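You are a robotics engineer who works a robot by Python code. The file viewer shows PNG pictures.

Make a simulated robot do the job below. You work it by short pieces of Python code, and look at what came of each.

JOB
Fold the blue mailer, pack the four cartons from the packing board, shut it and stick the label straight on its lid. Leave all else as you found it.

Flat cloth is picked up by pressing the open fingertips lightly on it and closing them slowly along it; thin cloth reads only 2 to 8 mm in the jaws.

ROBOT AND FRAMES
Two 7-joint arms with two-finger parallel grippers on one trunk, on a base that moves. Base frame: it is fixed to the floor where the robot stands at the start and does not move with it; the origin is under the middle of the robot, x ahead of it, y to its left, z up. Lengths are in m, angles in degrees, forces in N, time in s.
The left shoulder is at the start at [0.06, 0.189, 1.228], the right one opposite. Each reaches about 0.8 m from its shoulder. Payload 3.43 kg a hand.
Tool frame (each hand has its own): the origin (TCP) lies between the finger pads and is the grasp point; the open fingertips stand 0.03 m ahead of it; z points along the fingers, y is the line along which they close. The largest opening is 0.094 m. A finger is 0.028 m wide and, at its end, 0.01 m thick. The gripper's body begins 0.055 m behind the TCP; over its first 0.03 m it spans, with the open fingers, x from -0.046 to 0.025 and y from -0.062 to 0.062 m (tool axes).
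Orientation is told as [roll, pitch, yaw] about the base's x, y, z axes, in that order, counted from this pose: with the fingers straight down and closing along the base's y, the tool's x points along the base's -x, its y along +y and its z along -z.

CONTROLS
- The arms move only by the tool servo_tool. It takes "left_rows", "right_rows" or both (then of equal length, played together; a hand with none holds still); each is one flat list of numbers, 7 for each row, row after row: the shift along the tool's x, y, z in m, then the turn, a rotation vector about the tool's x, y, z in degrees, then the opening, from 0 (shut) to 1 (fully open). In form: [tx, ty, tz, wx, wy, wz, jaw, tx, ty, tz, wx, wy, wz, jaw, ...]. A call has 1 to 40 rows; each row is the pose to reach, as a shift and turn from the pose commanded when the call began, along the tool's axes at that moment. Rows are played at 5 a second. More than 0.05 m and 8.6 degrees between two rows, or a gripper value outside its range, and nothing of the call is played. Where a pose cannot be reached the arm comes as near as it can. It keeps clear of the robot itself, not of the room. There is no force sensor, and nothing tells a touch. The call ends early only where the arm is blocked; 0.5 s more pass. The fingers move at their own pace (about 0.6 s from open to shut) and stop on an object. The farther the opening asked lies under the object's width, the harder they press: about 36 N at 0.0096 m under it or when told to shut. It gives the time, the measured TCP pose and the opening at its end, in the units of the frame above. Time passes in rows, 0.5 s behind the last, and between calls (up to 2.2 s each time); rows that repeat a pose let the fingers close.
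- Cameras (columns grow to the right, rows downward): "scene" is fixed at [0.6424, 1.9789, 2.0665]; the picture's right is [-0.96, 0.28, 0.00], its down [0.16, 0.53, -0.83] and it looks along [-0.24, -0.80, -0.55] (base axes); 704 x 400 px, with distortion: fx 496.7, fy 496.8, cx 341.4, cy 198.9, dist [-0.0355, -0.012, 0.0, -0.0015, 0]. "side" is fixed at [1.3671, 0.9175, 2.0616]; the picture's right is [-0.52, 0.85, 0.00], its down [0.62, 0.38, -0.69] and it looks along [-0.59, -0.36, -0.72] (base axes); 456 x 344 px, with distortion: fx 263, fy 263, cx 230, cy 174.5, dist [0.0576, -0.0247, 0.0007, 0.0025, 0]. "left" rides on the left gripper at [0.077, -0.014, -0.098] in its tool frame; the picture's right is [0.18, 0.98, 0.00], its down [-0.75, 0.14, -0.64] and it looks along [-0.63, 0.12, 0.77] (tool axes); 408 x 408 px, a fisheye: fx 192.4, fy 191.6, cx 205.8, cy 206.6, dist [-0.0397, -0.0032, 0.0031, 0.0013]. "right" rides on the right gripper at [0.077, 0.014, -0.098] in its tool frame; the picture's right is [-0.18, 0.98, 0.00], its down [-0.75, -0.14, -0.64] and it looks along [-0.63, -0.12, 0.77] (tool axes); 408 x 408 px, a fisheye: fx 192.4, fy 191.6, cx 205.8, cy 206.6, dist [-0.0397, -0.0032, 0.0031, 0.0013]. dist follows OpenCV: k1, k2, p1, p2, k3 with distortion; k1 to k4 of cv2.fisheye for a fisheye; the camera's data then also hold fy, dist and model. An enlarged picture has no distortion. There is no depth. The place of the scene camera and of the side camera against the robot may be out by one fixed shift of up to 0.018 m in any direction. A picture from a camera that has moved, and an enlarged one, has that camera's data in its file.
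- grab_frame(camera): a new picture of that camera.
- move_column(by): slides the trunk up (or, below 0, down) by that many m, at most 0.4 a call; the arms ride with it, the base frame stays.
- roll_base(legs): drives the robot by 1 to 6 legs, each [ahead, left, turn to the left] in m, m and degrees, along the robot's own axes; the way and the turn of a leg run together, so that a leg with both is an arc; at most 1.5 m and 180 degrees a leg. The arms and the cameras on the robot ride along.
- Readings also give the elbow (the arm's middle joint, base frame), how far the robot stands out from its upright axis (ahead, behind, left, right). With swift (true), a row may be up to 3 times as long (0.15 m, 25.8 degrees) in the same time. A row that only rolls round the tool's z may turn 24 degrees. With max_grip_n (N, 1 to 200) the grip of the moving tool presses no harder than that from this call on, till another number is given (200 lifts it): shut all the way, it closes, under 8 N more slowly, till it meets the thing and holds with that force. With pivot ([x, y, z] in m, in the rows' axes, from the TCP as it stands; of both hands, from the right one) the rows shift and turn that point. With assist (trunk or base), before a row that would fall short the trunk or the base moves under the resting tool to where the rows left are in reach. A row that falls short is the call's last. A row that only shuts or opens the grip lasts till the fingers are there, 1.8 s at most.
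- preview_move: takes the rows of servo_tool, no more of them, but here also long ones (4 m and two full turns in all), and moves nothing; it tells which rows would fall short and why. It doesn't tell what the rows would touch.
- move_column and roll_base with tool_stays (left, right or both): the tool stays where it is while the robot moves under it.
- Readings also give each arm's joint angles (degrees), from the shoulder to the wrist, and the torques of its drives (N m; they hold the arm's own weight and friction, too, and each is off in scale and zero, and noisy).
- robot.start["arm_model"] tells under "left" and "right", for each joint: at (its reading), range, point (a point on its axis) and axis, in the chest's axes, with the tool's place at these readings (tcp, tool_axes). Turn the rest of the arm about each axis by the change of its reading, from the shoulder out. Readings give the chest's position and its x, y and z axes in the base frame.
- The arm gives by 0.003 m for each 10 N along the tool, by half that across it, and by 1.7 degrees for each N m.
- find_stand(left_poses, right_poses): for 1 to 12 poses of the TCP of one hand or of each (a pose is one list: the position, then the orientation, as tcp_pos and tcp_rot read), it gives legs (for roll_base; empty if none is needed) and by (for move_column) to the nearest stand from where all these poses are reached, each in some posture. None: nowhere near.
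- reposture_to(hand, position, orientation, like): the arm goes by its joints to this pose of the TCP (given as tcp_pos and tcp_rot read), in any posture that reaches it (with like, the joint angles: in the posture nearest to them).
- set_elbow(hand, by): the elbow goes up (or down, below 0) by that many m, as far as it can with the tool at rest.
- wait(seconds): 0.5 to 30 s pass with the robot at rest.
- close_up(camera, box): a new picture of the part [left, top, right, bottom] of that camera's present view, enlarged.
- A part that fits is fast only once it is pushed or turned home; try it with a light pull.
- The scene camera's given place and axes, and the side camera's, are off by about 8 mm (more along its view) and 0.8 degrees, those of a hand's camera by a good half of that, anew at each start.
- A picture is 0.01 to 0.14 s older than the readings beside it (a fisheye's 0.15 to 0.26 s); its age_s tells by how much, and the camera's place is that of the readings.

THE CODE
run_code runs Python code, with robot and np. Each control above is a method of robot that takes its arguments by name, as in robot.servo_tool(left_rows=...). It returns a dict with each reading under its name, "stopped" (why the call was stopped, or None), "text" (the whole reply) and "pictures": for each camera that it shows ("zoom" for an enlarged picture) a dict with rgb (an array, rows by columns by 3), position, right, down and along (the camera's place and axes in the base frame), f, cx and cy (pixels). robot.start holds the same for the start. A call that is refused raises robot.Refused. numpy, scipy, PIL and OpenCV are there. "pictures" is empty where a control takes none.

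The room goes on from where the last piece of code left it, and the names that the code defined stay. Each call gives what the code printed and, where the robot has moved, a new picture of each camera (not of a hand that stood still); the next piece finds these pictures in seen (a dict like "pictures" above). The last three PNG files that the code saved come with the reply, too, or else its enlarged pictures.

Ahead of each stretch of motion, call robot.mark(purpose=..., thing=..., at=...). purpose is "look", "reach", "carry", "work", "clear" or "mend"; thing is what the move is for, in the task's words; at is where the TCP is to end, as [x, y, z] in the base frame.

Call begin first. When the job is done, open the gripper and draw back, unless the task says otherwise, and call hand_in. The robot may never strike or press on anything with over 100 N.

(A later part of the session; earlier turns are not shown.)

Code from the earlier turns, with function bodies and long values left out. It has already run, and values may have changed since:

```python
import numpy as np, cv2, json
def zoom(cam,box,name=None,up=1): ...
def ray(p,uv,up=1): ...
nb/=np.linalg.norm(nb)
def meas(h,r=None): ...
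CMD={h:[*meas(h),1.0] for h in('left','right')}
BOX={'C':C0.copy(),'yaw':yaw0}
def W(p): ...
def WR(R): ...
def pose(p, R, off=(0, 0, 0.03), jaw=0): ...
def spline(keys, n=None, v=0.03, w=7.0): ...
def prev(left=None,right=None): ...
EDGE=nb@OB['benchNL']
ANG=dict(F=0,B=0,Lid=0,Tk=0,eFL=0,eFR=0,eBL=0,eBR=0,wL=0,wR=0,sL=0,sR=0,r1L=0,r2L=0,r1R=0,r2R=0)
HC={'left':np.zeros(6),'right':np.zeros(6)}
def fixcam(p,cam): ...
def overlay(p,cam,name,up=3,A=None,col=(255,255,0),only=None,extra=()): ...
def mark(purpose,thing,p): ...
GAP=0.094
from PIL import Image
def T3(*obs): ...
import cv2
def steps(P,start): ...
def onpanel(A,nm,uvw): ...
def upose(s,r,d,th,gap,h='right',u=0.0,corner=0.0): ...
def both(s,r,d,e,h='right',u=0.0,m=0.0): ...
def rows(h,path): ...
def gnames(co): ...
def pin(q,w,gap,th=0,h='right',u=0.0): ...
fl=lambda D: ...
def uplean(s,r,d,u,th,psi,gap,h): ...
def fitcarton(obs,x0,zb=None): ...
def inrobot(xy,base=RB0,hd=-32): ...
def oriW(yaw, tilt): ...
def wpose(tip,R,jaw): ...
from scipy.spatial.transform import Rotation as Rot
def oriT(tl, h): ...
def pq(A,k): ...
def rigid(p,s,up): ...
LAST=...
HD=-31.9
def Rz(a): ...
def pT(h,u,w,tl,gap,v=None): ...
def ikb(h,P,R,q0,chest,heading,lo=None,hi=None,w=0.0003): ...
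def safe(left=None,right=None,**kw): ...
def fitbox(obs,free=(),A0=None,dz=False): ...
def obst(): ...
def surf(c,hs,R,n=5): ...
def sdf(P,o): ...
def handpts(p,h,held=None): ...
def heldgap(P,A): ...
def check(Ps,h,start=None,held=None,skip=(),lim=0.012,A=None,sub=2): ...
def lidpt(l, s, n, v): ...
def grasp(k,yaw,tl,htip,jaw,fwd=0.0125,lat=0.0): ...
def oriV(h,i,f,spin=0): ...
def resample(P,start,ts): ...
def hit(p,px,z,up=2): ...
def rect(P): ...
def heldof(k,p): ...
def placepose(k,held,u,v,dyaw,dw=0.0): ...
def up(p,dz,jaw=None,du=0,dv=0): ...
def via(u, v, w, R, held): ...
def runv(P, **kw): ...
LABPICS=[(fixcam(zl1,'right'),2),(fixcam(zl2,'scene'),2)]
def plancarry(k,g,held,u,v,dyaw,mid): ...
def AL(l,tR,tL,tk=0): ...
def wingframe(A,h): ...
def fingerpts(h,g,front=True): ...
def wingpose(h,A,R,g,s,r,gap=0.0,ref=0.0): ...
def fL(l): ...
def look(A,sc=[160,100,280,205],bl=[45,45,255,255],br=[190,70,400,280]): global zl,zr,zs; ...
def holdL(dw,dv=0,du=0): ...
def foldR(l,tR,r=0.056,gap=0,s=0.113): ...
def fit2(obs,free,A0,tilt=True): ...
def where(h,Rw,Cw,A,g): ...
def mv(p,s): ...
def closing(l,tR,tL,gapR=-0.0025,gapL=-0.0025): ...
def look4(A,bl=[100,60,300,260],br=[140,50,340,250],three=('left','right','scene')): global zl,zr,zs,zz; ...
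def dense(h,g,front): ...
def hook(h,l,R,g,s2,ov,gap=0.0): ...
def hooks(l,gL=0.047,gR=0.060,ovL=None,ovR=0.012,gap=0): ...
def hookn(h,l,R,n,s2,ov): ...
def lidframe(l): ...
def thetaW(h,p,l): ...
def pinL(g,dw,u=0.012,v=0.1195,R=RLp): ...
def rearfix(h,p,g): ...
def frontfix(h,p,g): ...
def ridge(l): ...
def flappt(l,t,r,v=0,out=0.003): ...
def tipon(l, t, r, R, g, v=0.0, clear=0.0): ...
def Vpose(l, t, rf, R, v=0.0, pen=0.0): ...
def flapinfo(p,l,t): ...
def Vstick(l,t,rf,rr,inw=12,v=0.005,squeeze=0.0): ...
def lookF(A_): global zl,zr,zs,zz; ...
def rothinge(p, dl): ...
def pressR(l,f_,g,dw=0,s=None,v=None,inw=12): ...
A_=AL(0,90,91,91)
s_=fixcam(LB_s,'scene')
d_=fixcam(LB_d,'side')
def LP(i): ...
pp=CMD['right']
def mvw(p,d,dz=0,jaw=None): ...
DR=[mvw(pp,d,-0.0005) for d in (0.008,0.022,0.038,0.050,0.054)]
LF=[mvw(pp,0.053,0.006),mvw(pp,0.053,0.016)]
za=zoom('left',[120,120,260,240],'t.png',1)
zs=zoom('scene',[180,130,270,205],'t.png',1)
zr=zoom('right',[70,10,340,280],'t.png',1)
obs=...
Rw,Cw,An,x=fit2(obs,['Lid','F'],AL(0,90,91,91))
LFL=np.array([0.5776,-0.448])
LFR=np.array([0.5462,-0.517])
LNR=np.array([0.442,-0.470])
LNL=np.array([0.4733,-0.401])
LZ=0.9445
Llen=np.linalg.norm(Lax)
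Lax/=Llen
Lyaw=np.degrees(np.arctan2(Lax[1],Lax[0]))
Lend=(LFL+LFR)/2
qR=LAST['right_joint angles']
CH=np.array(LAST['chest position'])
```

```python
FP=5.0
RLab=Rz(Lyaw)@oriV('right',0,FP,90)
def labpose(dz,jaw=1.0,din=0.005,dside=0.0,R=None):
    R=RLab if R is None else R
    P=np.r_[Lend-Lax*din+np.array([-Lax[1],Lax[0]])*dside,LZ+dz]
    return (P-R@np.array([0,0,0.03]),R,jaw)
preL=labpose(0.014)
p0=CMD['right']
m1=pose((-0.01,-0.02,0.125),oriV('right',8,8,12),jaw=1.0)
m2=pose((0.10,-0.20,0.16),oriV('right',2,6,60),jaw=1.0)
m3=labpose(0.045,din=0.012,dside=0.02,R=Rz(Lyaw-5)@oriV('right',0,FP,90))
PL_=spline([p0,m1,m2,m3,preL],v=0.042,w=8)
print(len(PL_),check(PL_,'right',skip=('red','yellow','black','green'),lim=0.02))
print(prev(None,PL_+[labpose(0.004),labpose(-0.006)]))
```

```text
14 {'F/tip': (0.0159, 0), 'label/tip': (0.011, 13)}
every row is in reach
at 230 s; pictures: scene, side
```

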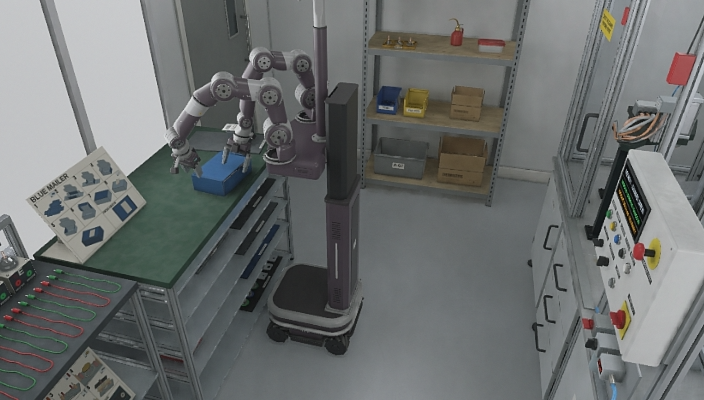

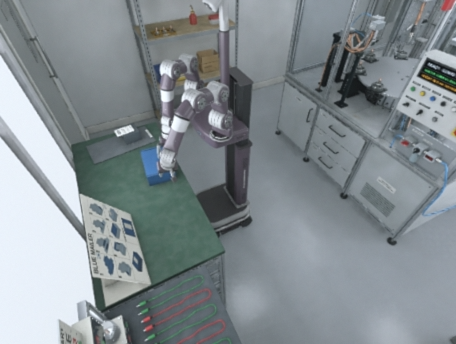

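```python
mark('reach','label on the dispenser',labpose(-0.006))
r=safe(None,PL_)
def labpoly(z=LZ): return np.array([np.r_[q,z] for q in (LFL,LFR,LNR,LNL)])
zr=zoom('right',[90,30,330,270],'t.png',1); zs=zoom('scene',[205,108,256,146],'t.png',1); zz=zoom('side',[100,108,146,148],'t.png',1)
overlay(zr,'right','a.png',2,ANG,only=[],extra=[labpoly()]); overlay(zs,'scene','b.png',2,ANG,only=[],extra=[labpoly()]); overlay(zz,'side','c.png',2,ANG,only=[],extra=[labpoly()])
```

```text
left tip(B) [-0.0273  0.2317  0.169 ] err mm [ 1.3 -1.5 -1. ] deg 0.2 gap 0.05 q [26.1, 7.1, 58.1, 74.6, 32.0, 52.9, -147.4] tq [0.79, -10.06, -7.87, -3.03, 0.49, 0.36, -0.31]
right tip(B) [ 0.2017 -0.3546  0.0933] err mm [ 2.1 -3.6 -1.4] deg 0.1 gap 0.0942 q [17.8, 57.1, 20.3, 48.2, 2.9, 49.7, -27.3] tq [-0.59, -17.48, -10.24, -4.33, -0.09, -0.09, 0.07]
t 234.1 stopped None chest [0.2411, 0.1251, 1.2367] [0.2371, 0.1262, -31.9]
at 234 s; pictures: scene, right, side, a.png, b.png, c.png
```

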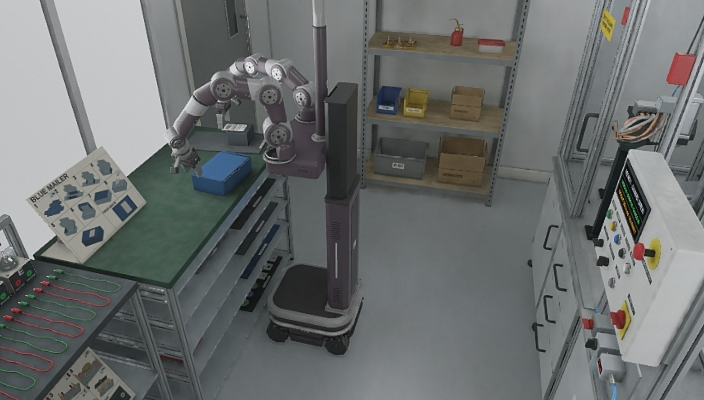

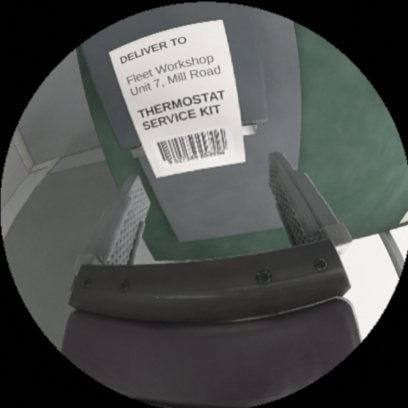

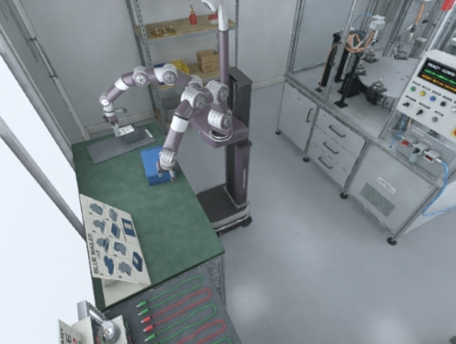

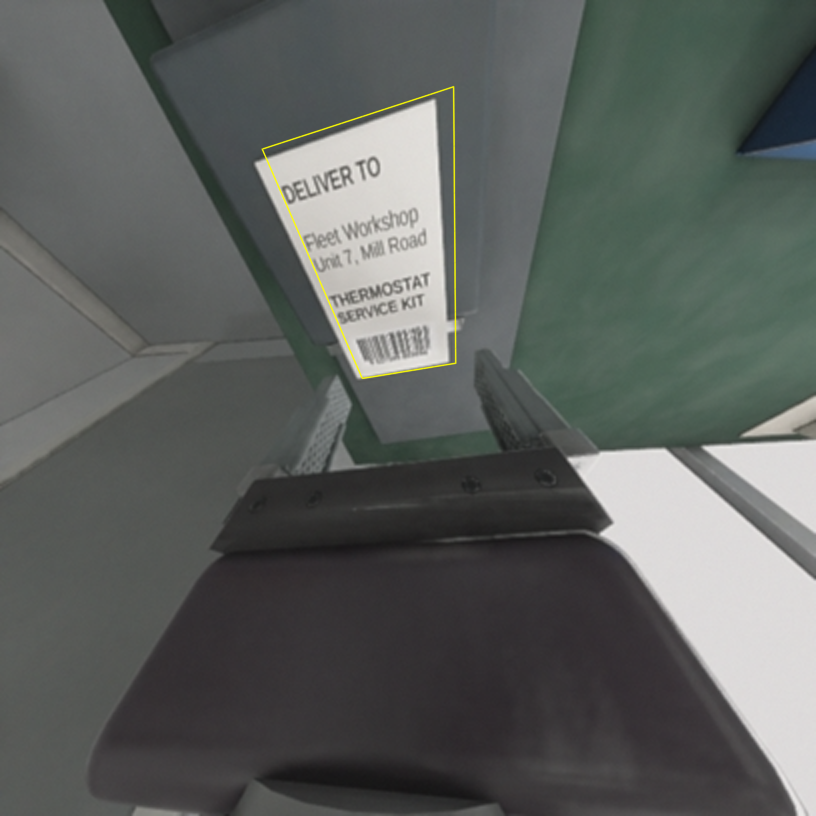

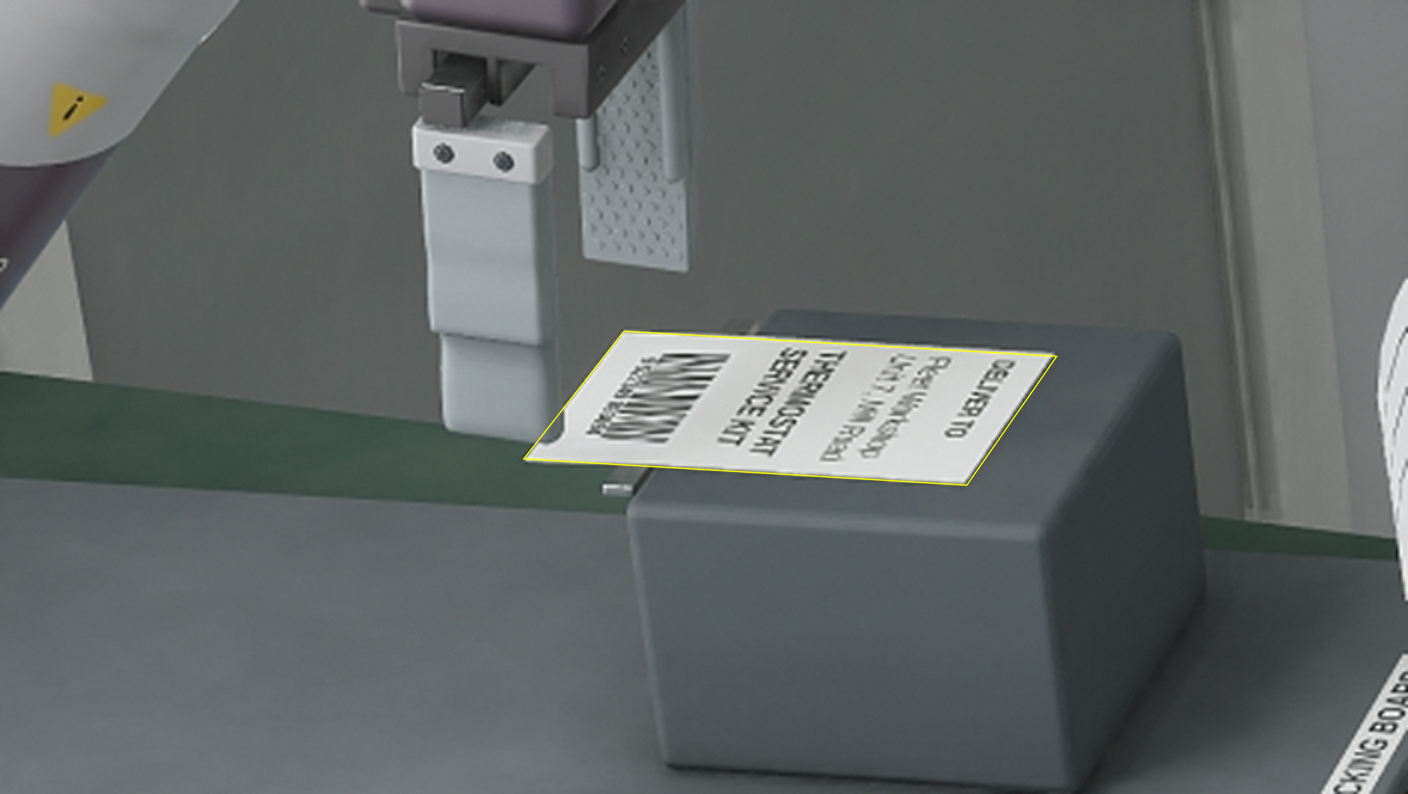

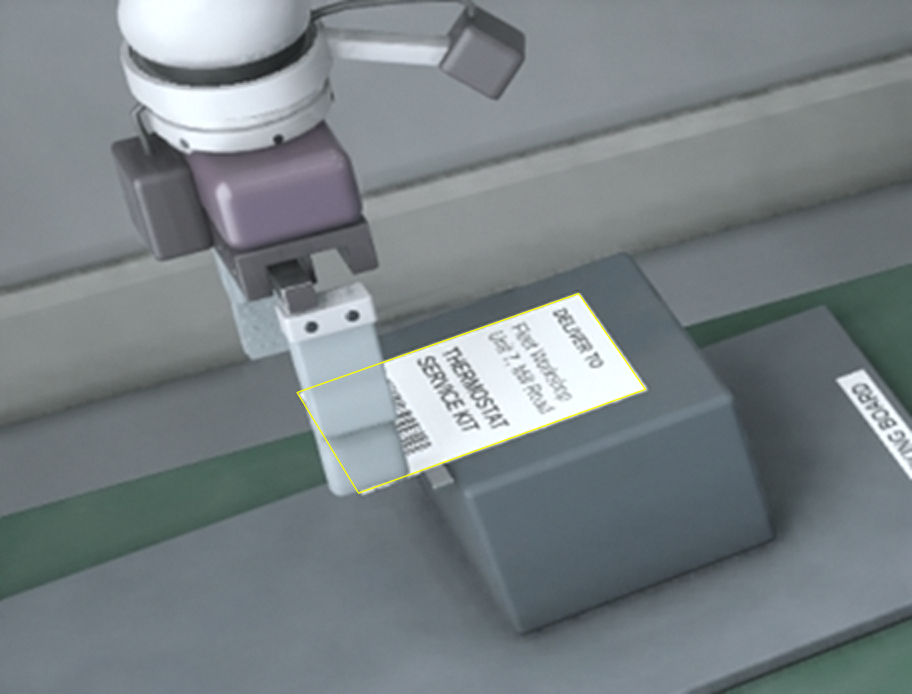

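```python
zr=zoom('right',[100,15,300,215],'t.png',1)
Image.fromarray(cv2.resize(zr['rgb'],None,fx=2,fy=2,interpolation=cv2.INTER_CUBIC)).save('a.png')
P,R=meas('right'); g=0.0942
def fing(P,R,g):
    out=[]
    for sg in (1,-1):
        out.append(np.array([P+R@np.array([x_,sg*y_,0.03]) for x_,y_ in ((-.0135,g/2),(.0135,g/2),(.0135,g/2+.009),(-.0135,g/2+.009))]))
    return out
overlay(zs,'scene','b.png',2,ANG,only=[],extra=fing(P,R,g)); overlay(zz,'side','c.png',2,ANG,only=[],extra=fing(P,R,g))
overlay(zr,'right','a.png',2,ANG,only=[],extra=fing(P,R,g))
```

```text
at 234 s; pictures: b.png, c.png, a.png
```

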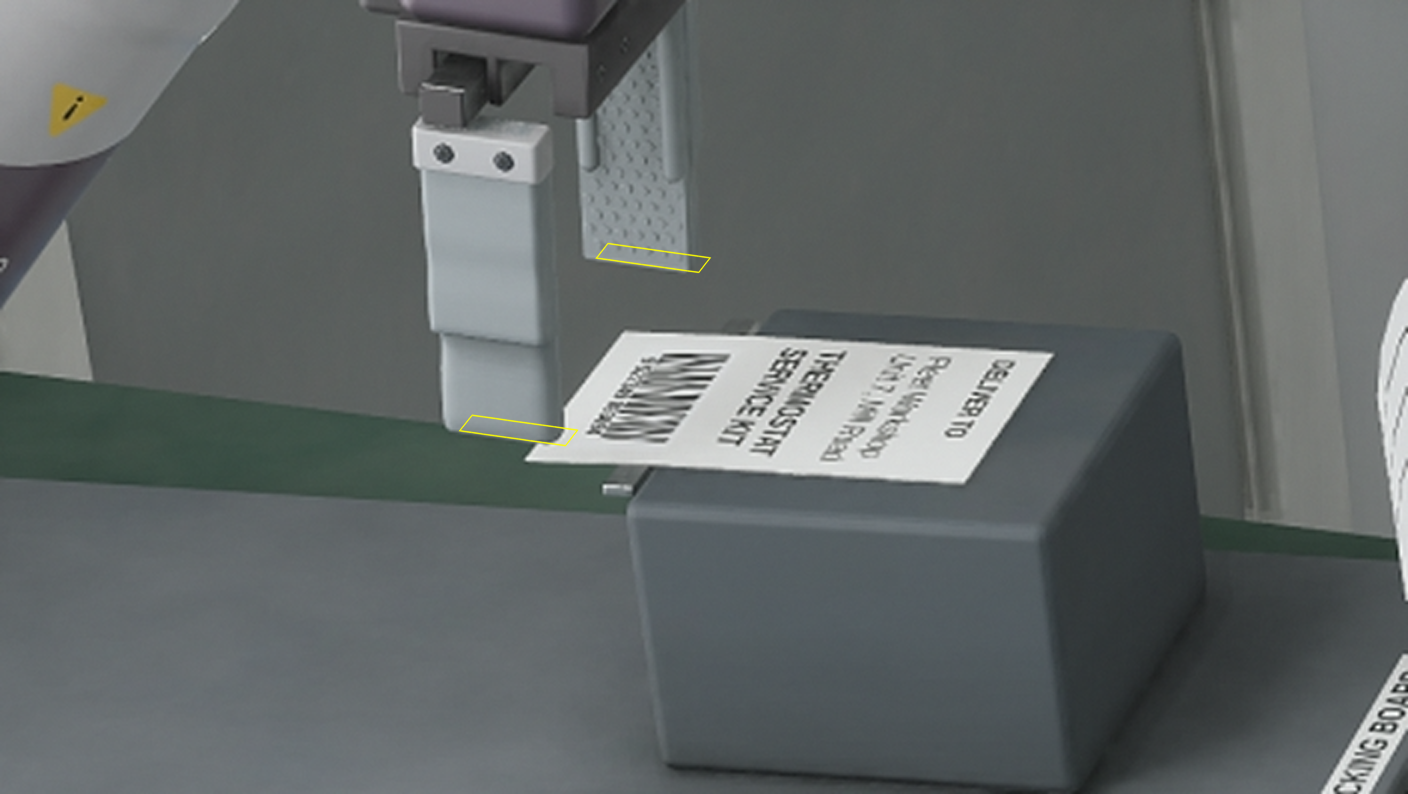

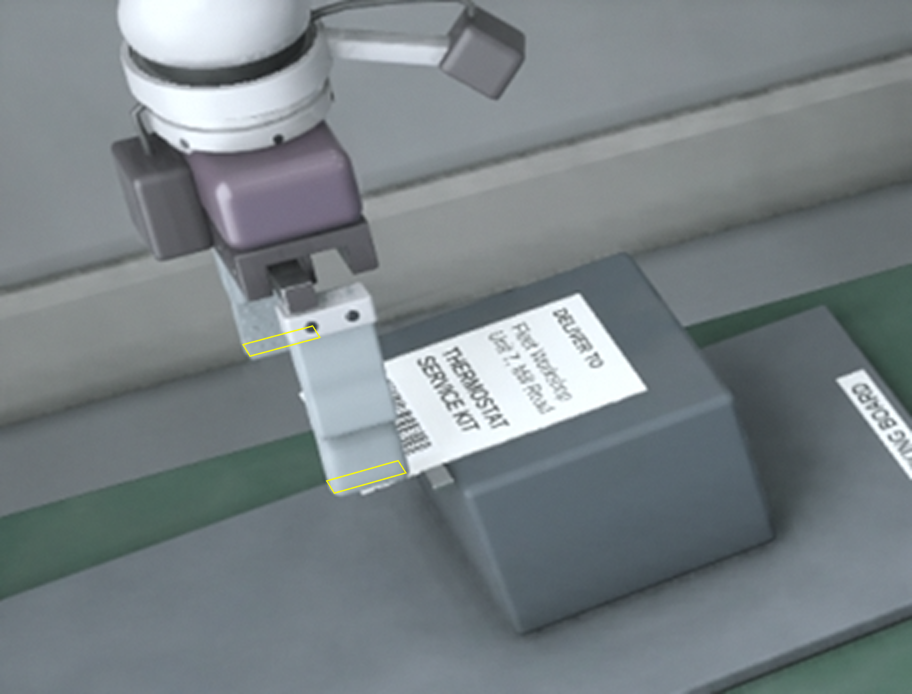

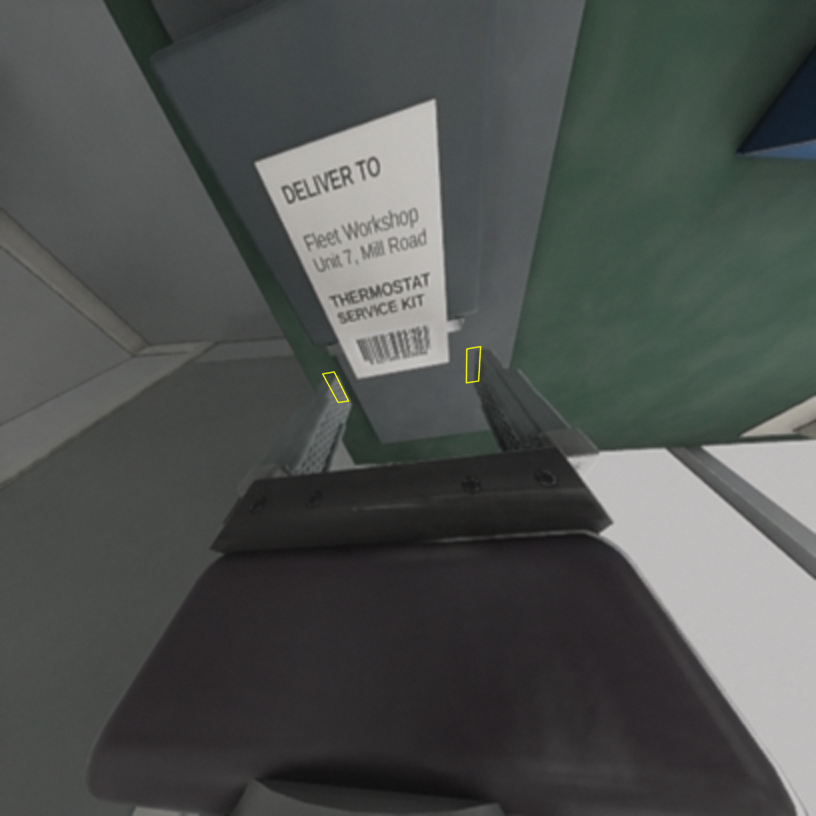

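```python
zr2=zoom('right',[125,90,285,230],'t.png',1)
overlay(zr2,'right','a.png',2,ANG,only=[],extra=fing(P,R,g))
zs2=zoom('scene',[216,114,236,134],'t.png',1); overlay(zs2,'scene','b.png',2,ANG,only=[])
zz2=zoom('side',[108,124,130,142],'t.png',1); overlay(zz2,'side','c.png',2,ANG,only=[])
print(HC, zr['f'], zr2['f'])
```

```text
{'left': array([-0.0022,  0.0014, -0.002 , -0.0018,  0.0002, -0.0042]), 'right': array([ 0.0022, -0.0005,  0.0078, -0.0017,  0.0024,  0.0008])} 95.1 384.9
at 234 s; pictures: b.png, t.png, c.png
```

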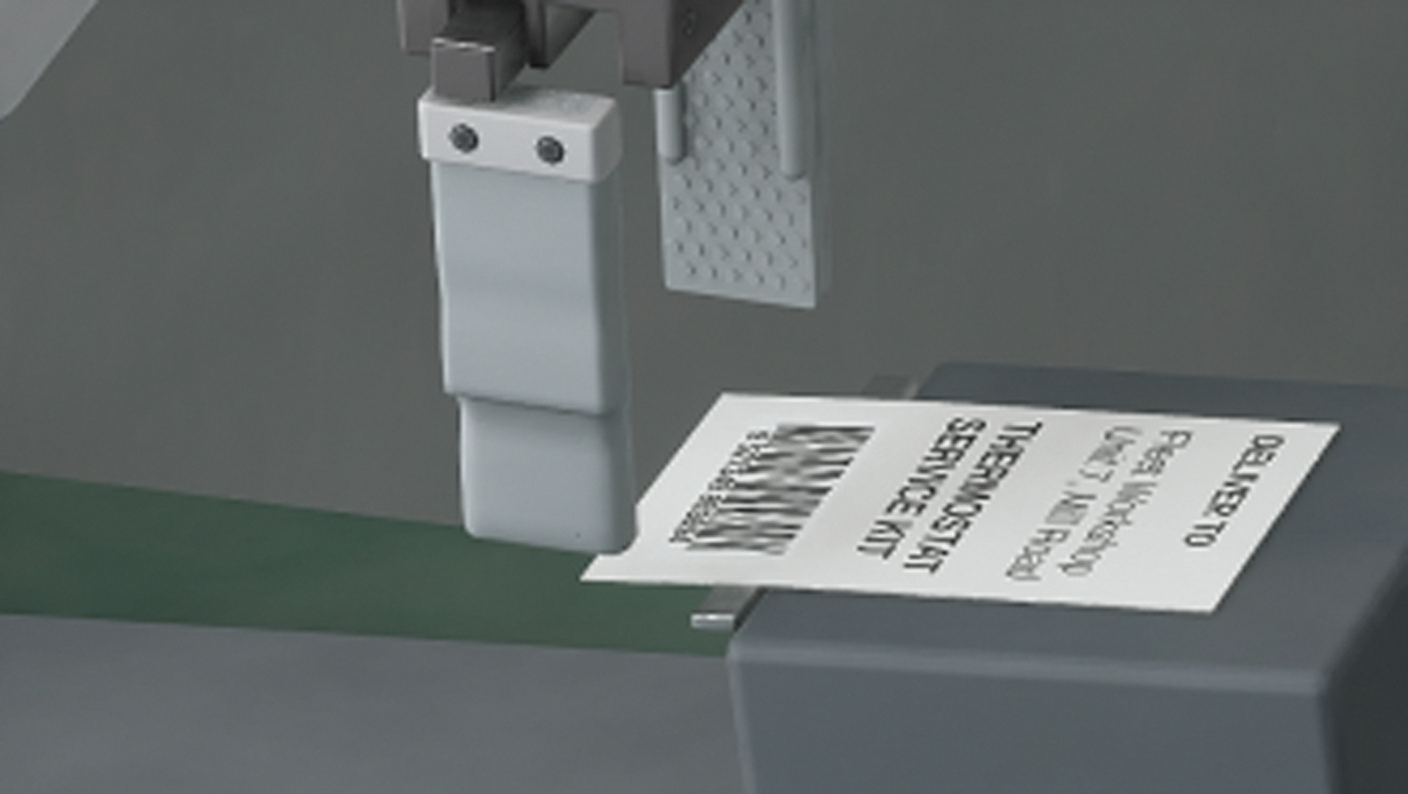

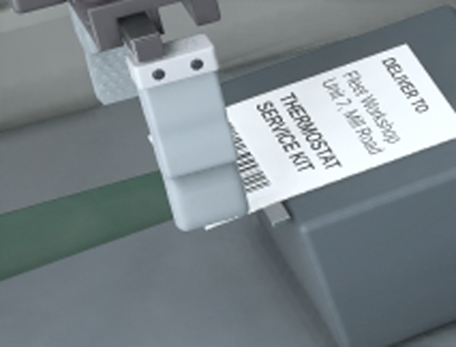

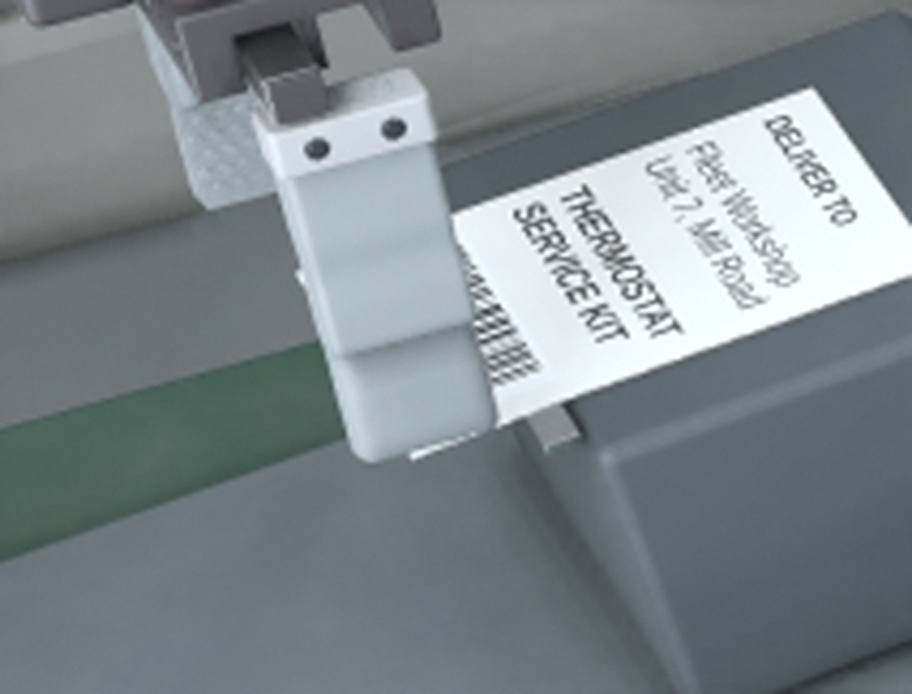

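View a.png

```text
The path a.png is not an absolute path, it should start with `/`. Maybe you meant /a.png?
```

```python
overlay(zr2,'right','a.png',2,ANG,only=[],extra=fing(P,R,g))
s2=fixcam(zs2,'scene'); d2=fixcam(zz2,'side')
pad=T3((s2,(667,290),2),(d2,(206,209),2)); FL_=T3((s2,(580,580),2),(d2,(413,460),2)); NR_=T3((s2,(1340,424),2),(d2,(812,88),2))
sc1=T3((s2,(463,137),2),(d2,(317,149),2)); sc2=T3((s2,(550,150),2),(d2,(394,128),2)); bar=T3((s2,(693,621),2),(d2,(548,450),2))
for nm,q in (('pad corner',pad),('FL',FL_),('NR',NR_),('screw1',sc1),('screw2',sc2),('bar',bar)): print(nm,np.round(q[0],4),np.round(q[1],4),'tool',np.round(R.T@(q[0]-P),4))
```

```text
pad corner [ 0.5529 -0.5278  0.9607] [0.0001 0.0001] tool [-0.0143 -0.0411  0.0277]
FL [ 0.5776 -0.4452  0.945 ] [0.0002 0.0002] tool [-0.0016  0.0444  0.0423]
NR [ 0.4428 -0.4687  0.9458] [0.0005 0.0005] tool [ 0.1112 -0.0323  0.0314]
screw1 [ 0.5866 -0.4201  1.0399] [0.0002 0.0002] tool [-0.008   0.071  -0.0524]
screw2 [ 0.5729 -0.4141  1.0384] [0.0001 0.0001] tool [ 0.0071  0.0708 -0.0522]
bar [ 0.5603 -0.4245  0.9444] [0.0002 0.0002] tool [0.0227 0.0562 0.0408]
at 234 s; pictures: a.png
```

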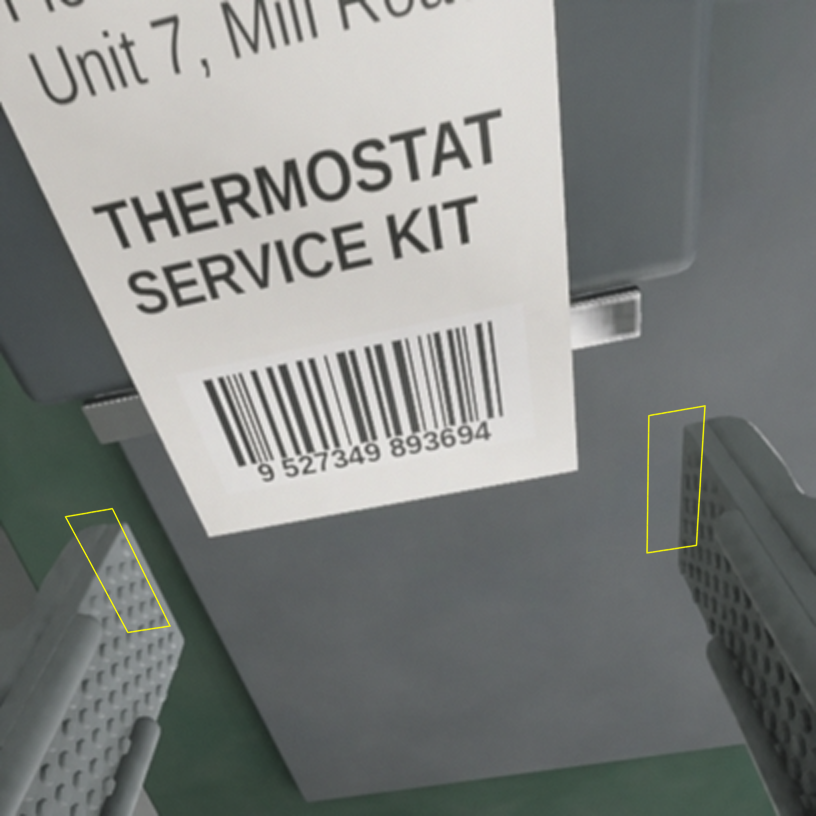

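```python
from scipy.optimize import least_squares
def toolray(p,px,up_=2):
    o_,d_=ray(fixcam(p,'right'),px,up_); return R.T@(o_-P),R.T@d_
def res_line(q,o_,d_):
    w_=q-o_; return w_-d_*(w_@d_)
padobs=[((0.0135,-1),(125,525)),((-0.0135,-1),(183,640)),((0.0135,1),(684,427)),((-0.0135,1),(680,570))]
labobs=[((0,-1),zr2,(210,536)),((0,1),zr2,(578,470)),((1,-1),zr,(254,162)),((1,1),zr,(436,99)),((0,-1),zr,(358,378)),((0,1),zr,(449,362))]
for gg in (0.094,0.096,0.098):
    def f(x):
        e=[res_line(np.array([a_,s*gg/2,0.03]),toolray(zr2,px)[0]+x[:3],toolray(zr2,px)[1]) for (a_,s),px in padobs]
        Rl=Rot.from_euler('yz',[FP+x[6],x[7]],degrees=True).as_matrix()
        e+=[res_line(x[3:6]+Rl@np.array([0.114*a_,0.038*s,0]),toolray(p,px)[0]+x[:3],toolray(p,px)[1]) for (a_,s),p,px in labobs]
        return np.r_[np.concatenate(e)*1000,x[6]*0.3]
    s=least_squares(f,np.r_[0,0,0,0,0,0.044,0,0.]); print(gg,np.round(s.x,4),np.round(np.abs(s.fun).max(),2))
print('estimate so far in tool',np.round(R.T@(np.r_[Lend,LZ]-P),4), 'cmd-meas',np.round(R.T@(CMD['right'][0]-P),4))
```

```text
0.094 [ 0.0001 -0.0043  0.0064 -0.0032 -0.0048  0.0526  0.8025 -0.744 ] 0.43
0.096 [ 0.0015 -0.004   0.0041 -0.0018 -0.0045  0.0502  0.8025 -0.744 ] 0.42
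0.098 [ 0.0029 -0.0037  0.0017 -0.0004 -0.0042  0.0479  0.8025 -0.744 ] 0.62
estimate so far in tool [-0.0025  0.0039  0.0429] cmd-meas [ 0.0011  0.004  -0.0015]
at 234 s; pictures: none, as the robot has not moved
```

```python
def shiftT(p,d,jaw=None): return (p[0]+p[1]@np.array(d,float),p[1],p[2] if jaw is None else jaw)
c0=CMD['right']
gL=shiftT(c0,(0.005,-0.003,0.023))
r=safe(None,[shiftT(c0,(0.003,-0.003,0.011)),gL])
P,R=meas('right')
zr2=zoom('right',[125,90,285,230],'a.png',2)
zs2=zoom('scene',[216,114,236,134],'b.png',2)
zz2=zoom('side',[108,124,130,142],'c.png',2)
```

```text
left tip(B) [-0.0276  0.2321  0.169 ] err mm [ 1.  -1.1 -1. ] deg 0.2 gap 0.05 q [26.1, 7.2, 58.1, 74.5, 32.0, 52.9, -147.4] tq [0.49, -9.75, -8.09, -2.9, 0.5, 0.41, -0.3]
right tip(B) [ 0.2007 -0.3561  0.0708] err mm [ 3.3 -1.4 -0.5] deg 0.3 gap 0.0942 q [18.1, 59.5, 21.0, 47.4, 2.9, 47.2, -27.7] tq [-0.11, -18.13, -10.24, -4.07, -0.04, -0.13, 0.05]
t 235.6 stopped None chest [0.2394, 0.1267, 1.2358] [0.2371, 0.1262, -31.9]
at 236 s; pictures: scene, right, side, a.png, b.png, c.png
```

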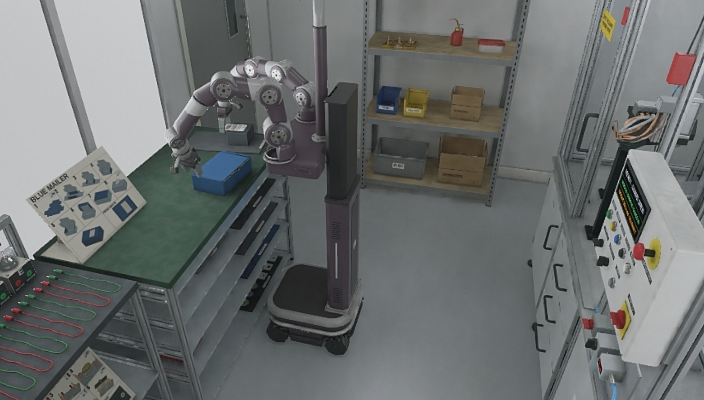

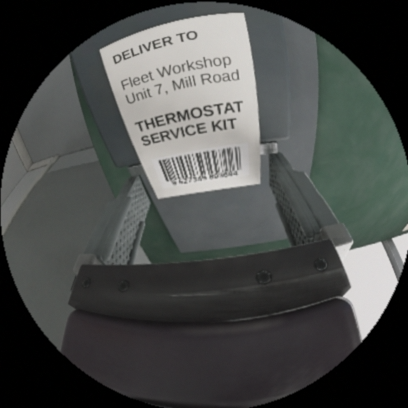

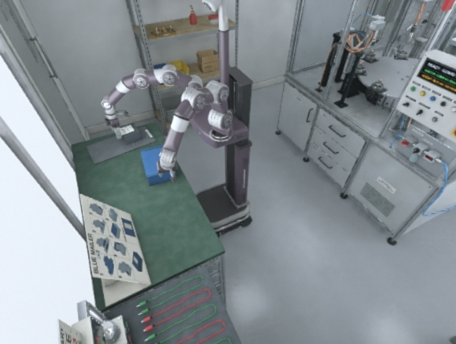

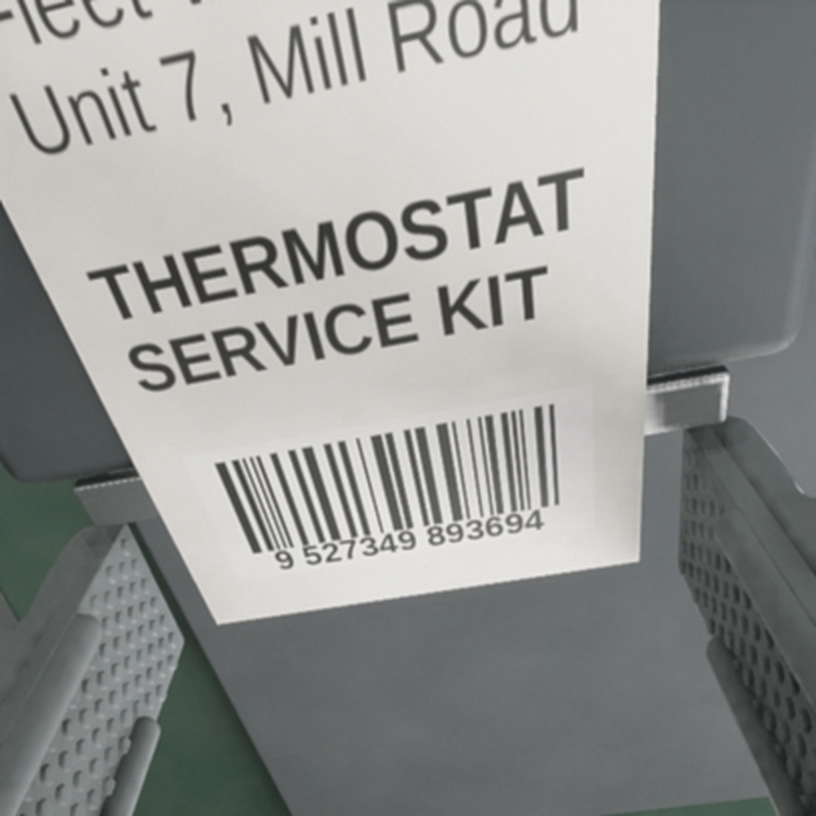

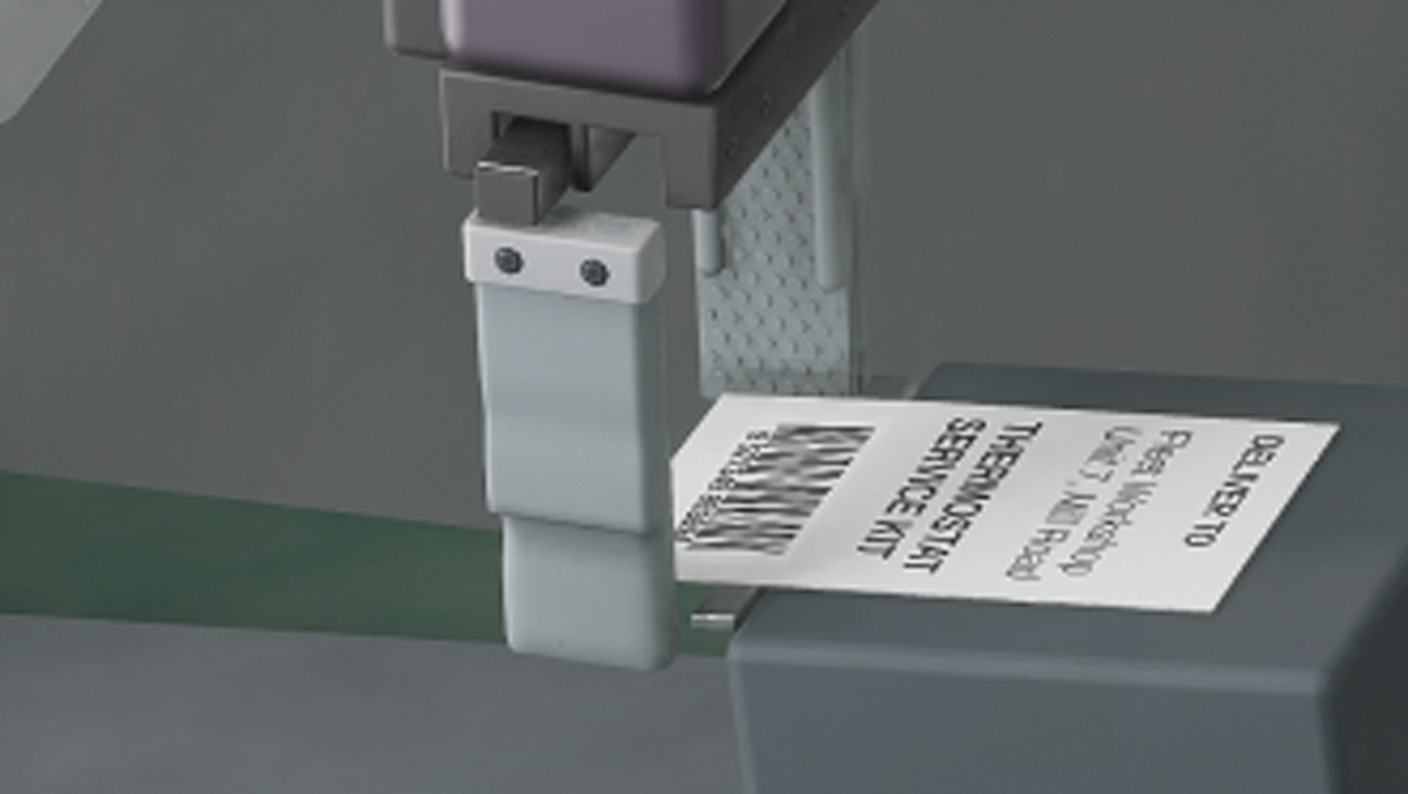

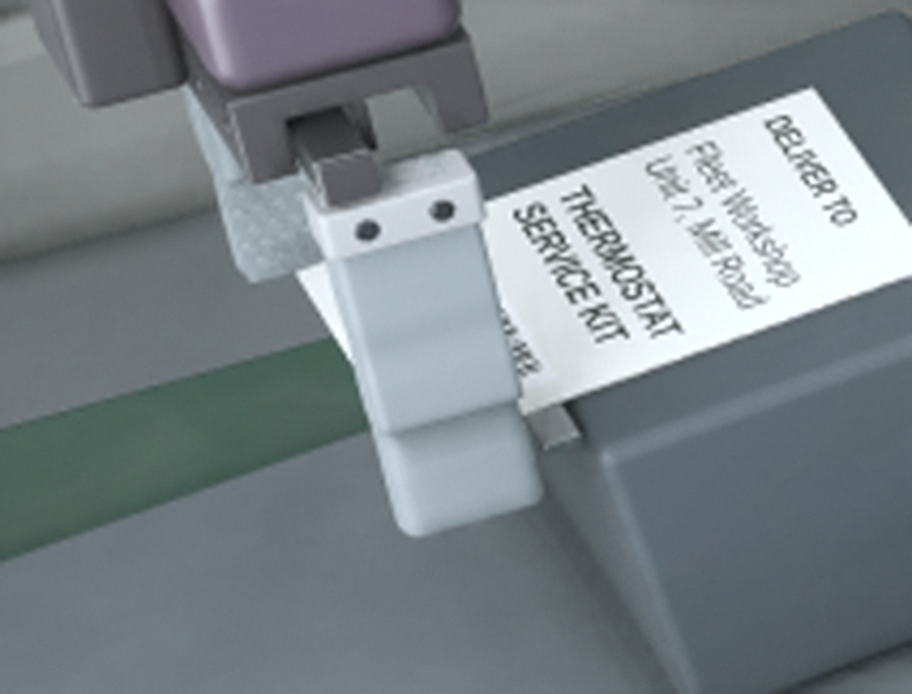

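```python
mark('reach','label: grip its edges',gL)
gC=shiftT(gL,(0,0.0005,0),0.070/GAP)
r=safe(None,[gC,gC],max_grip_n=8)
zr2=zoom('right',[125,90,285,230],'a.png',2)
zs2=zoom('scene',[216,114,236,134],'b.png',2)
zz2=zoom('side',[108,124,130,142],'c.png',2)
```

```text
left tip(B) [-0.0276  0.2322  0.1704] err mm [ 0.9 -1.   0.4] deg 0.2 gap 0.05 q [26.1, 7.2, 58.1, 74.5, 32.0, 52.9, -147.4] tq [0.53, -10.18, -8.08, -2.94, 0.53, 0.37, -0.3]
right tip(B) [ 0.2004 -0.3554  0.0708] err mm [ 3.2 -1.4 -0.5] deg 0.3 gap 0.0679 q [18.1, 59.6, 20.8, 47.3, 3.1, 47.6, -27.8] tq [-0.2, -17.47, -10.5, -4.31, -0.08, 0.02, 0.07]
t 237.6 stopped None chest [0.2393, 0.1267, 1.2358] [0.2371, 0.1262, -31.9]
at 238 s; pictures: scene, right, side, a.png, b.png, c.png
```

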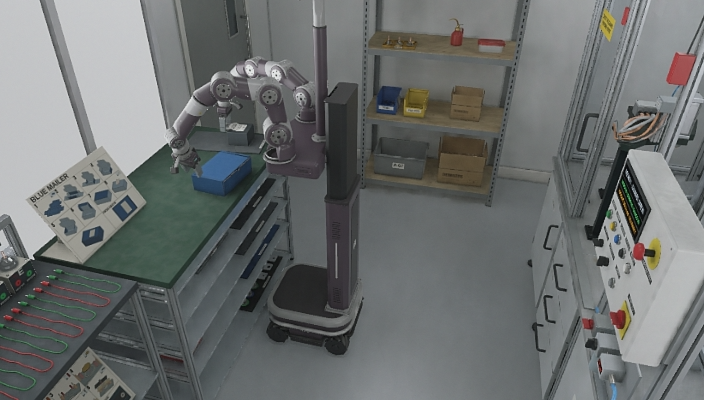

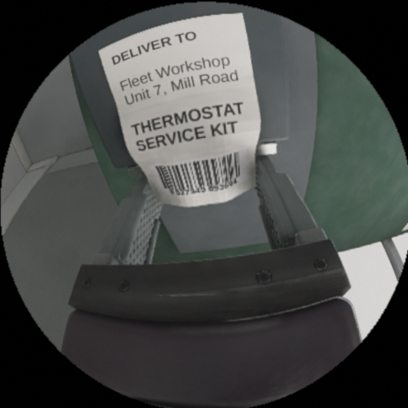

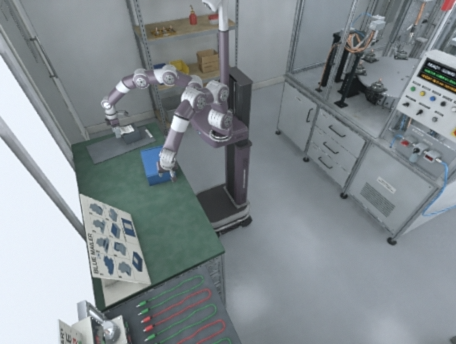

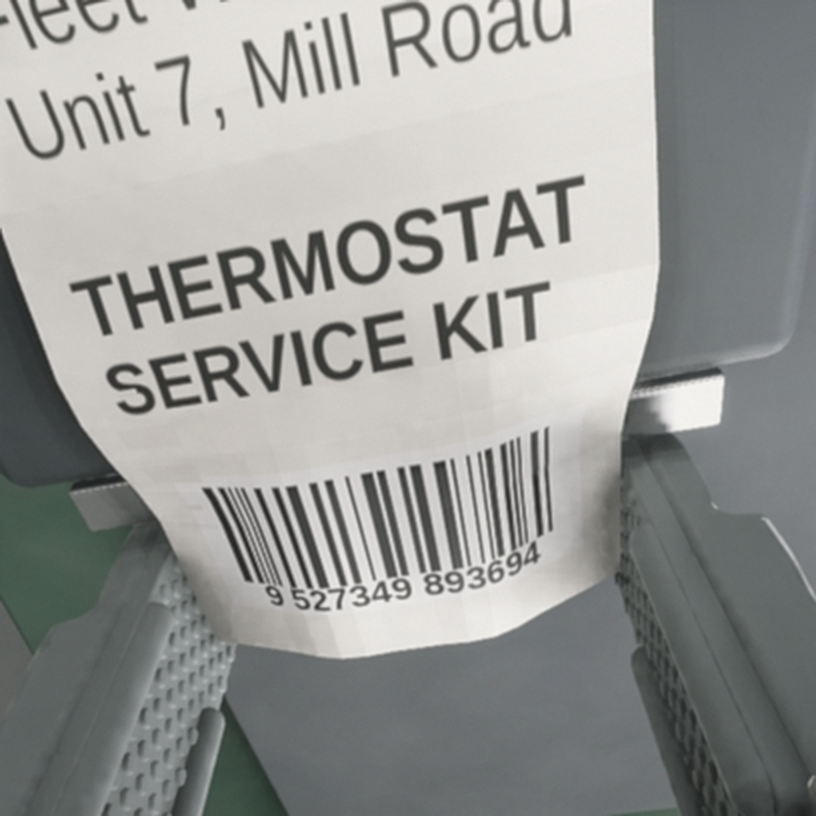

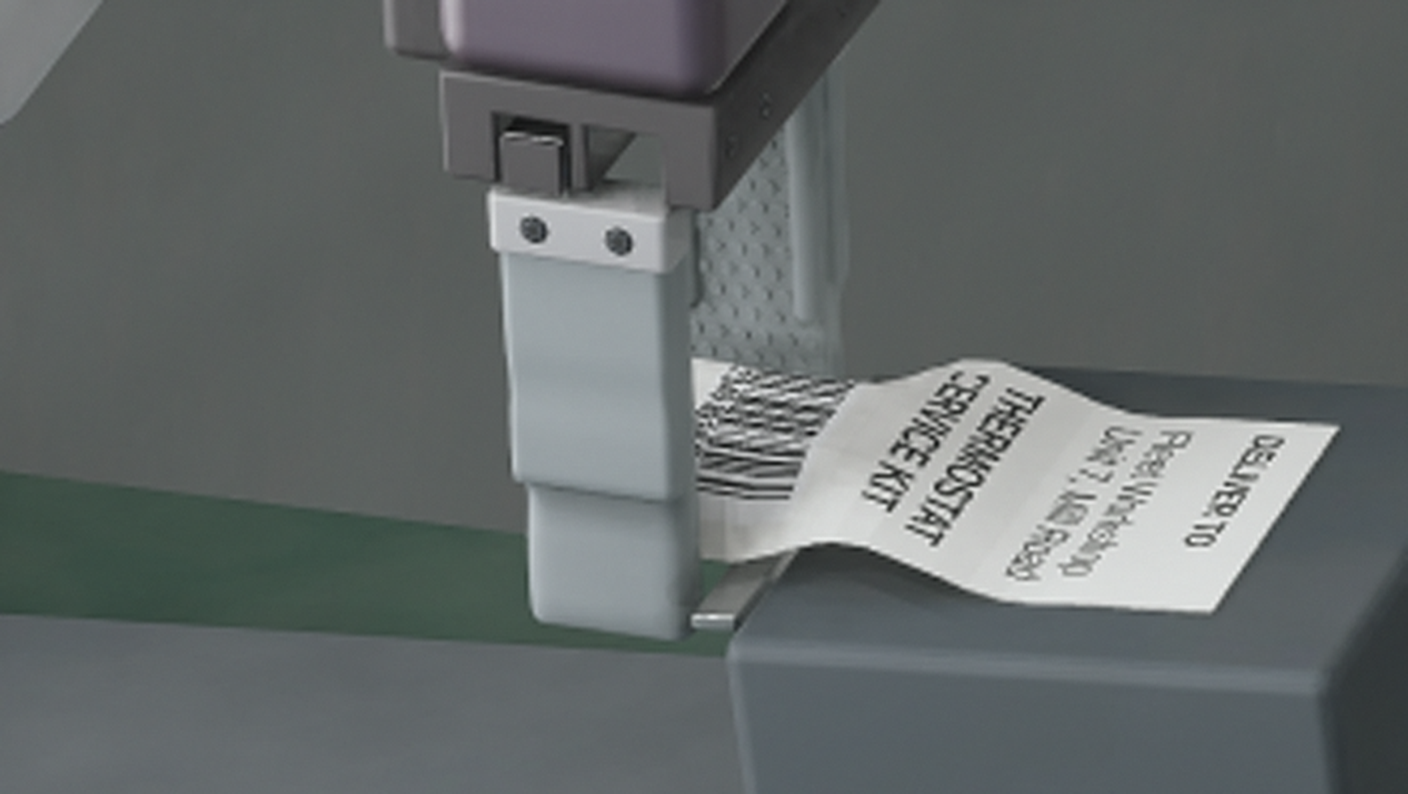

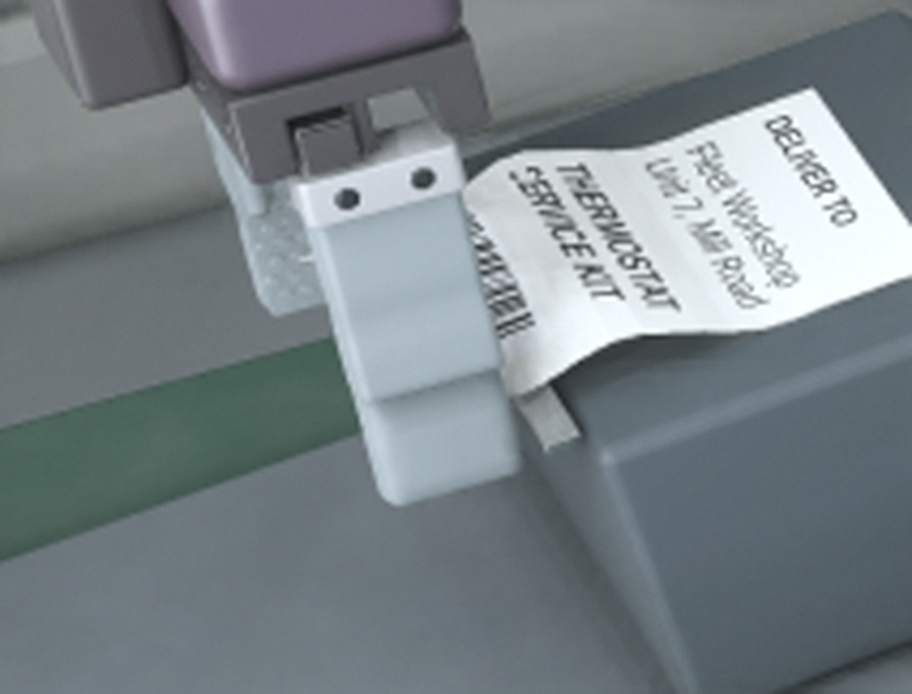

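```python
P,R=meas('right')
LendT=CMD['right'][0]+CMD['right'][1]@np.array([-0.007,0,0.024])   # label's end in commanded coordinates
ax3=np.r_[Lax,0]; side3=np.array([-Lax[1],Lax[0],0])
gC0=CMD['right']
def peel(a,L=0.085,base=None):
    b=base or gC0; o_=LendT-ax3*L; Rm=Rot.from_rotvec(-side3*np.radians(a)).as_matrix()
    return (o_+Rm@(b[0]-o_),Rm@b[1],b[2])
PK=[peel(4),peel(8),peel(12)]
print([np.round(p[0]-gC0[0],4) for p in PK], np.round(PK[-1][1][:,2]@ax3,3))
mark('carry','label: peel it off the dispenser',PK[-1])
r=safe(None,PK)
zr2=zoom('right',[125,90,285,230],'a.png',2)
zs2=zoom('scene',[218,112,242,134],'b.png',2)
zz2=zoom('side',[108,120,136,142],'c.png',2)
```

```text
[array([-0.0017,  0.0007,  0.0052]), array([-0.0036,  0.0016,  0.0103]), array([-0.0059,  0.0027,  0.0153])] 0.292
left tip(B) [-0.0274  0.2322  0.1703] err mm [ 1.2 -1.1  0.3] deg 0.2 gap 0.05 q [26.1, 7.2, 58.1, 74.4, 32.0, 53.0, -147.3] tq [0.53, -10.02, -8.03, -2.96, 0.52, 0.35, -0.31]
right tip(B) [ 0.1997 -0.3552  0.0873] err mm [ 2.8 -1.1 -0.5] deg 0.2 gap 0.0704 q [20.5, 46.7, 30.9, 57.9, 16.1, 30.4, -41.1] tq [0.03, -15.95, -10.46, -4.29, 0.01, -0.14, 0.04]
t 238.7 stopped None chest [0.2393, 0.1267, 1.2358] [0.2371, 0.1262, -31.9]
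at 239 s; pictures: scene, right, side, a.png, b.png, c.png
```

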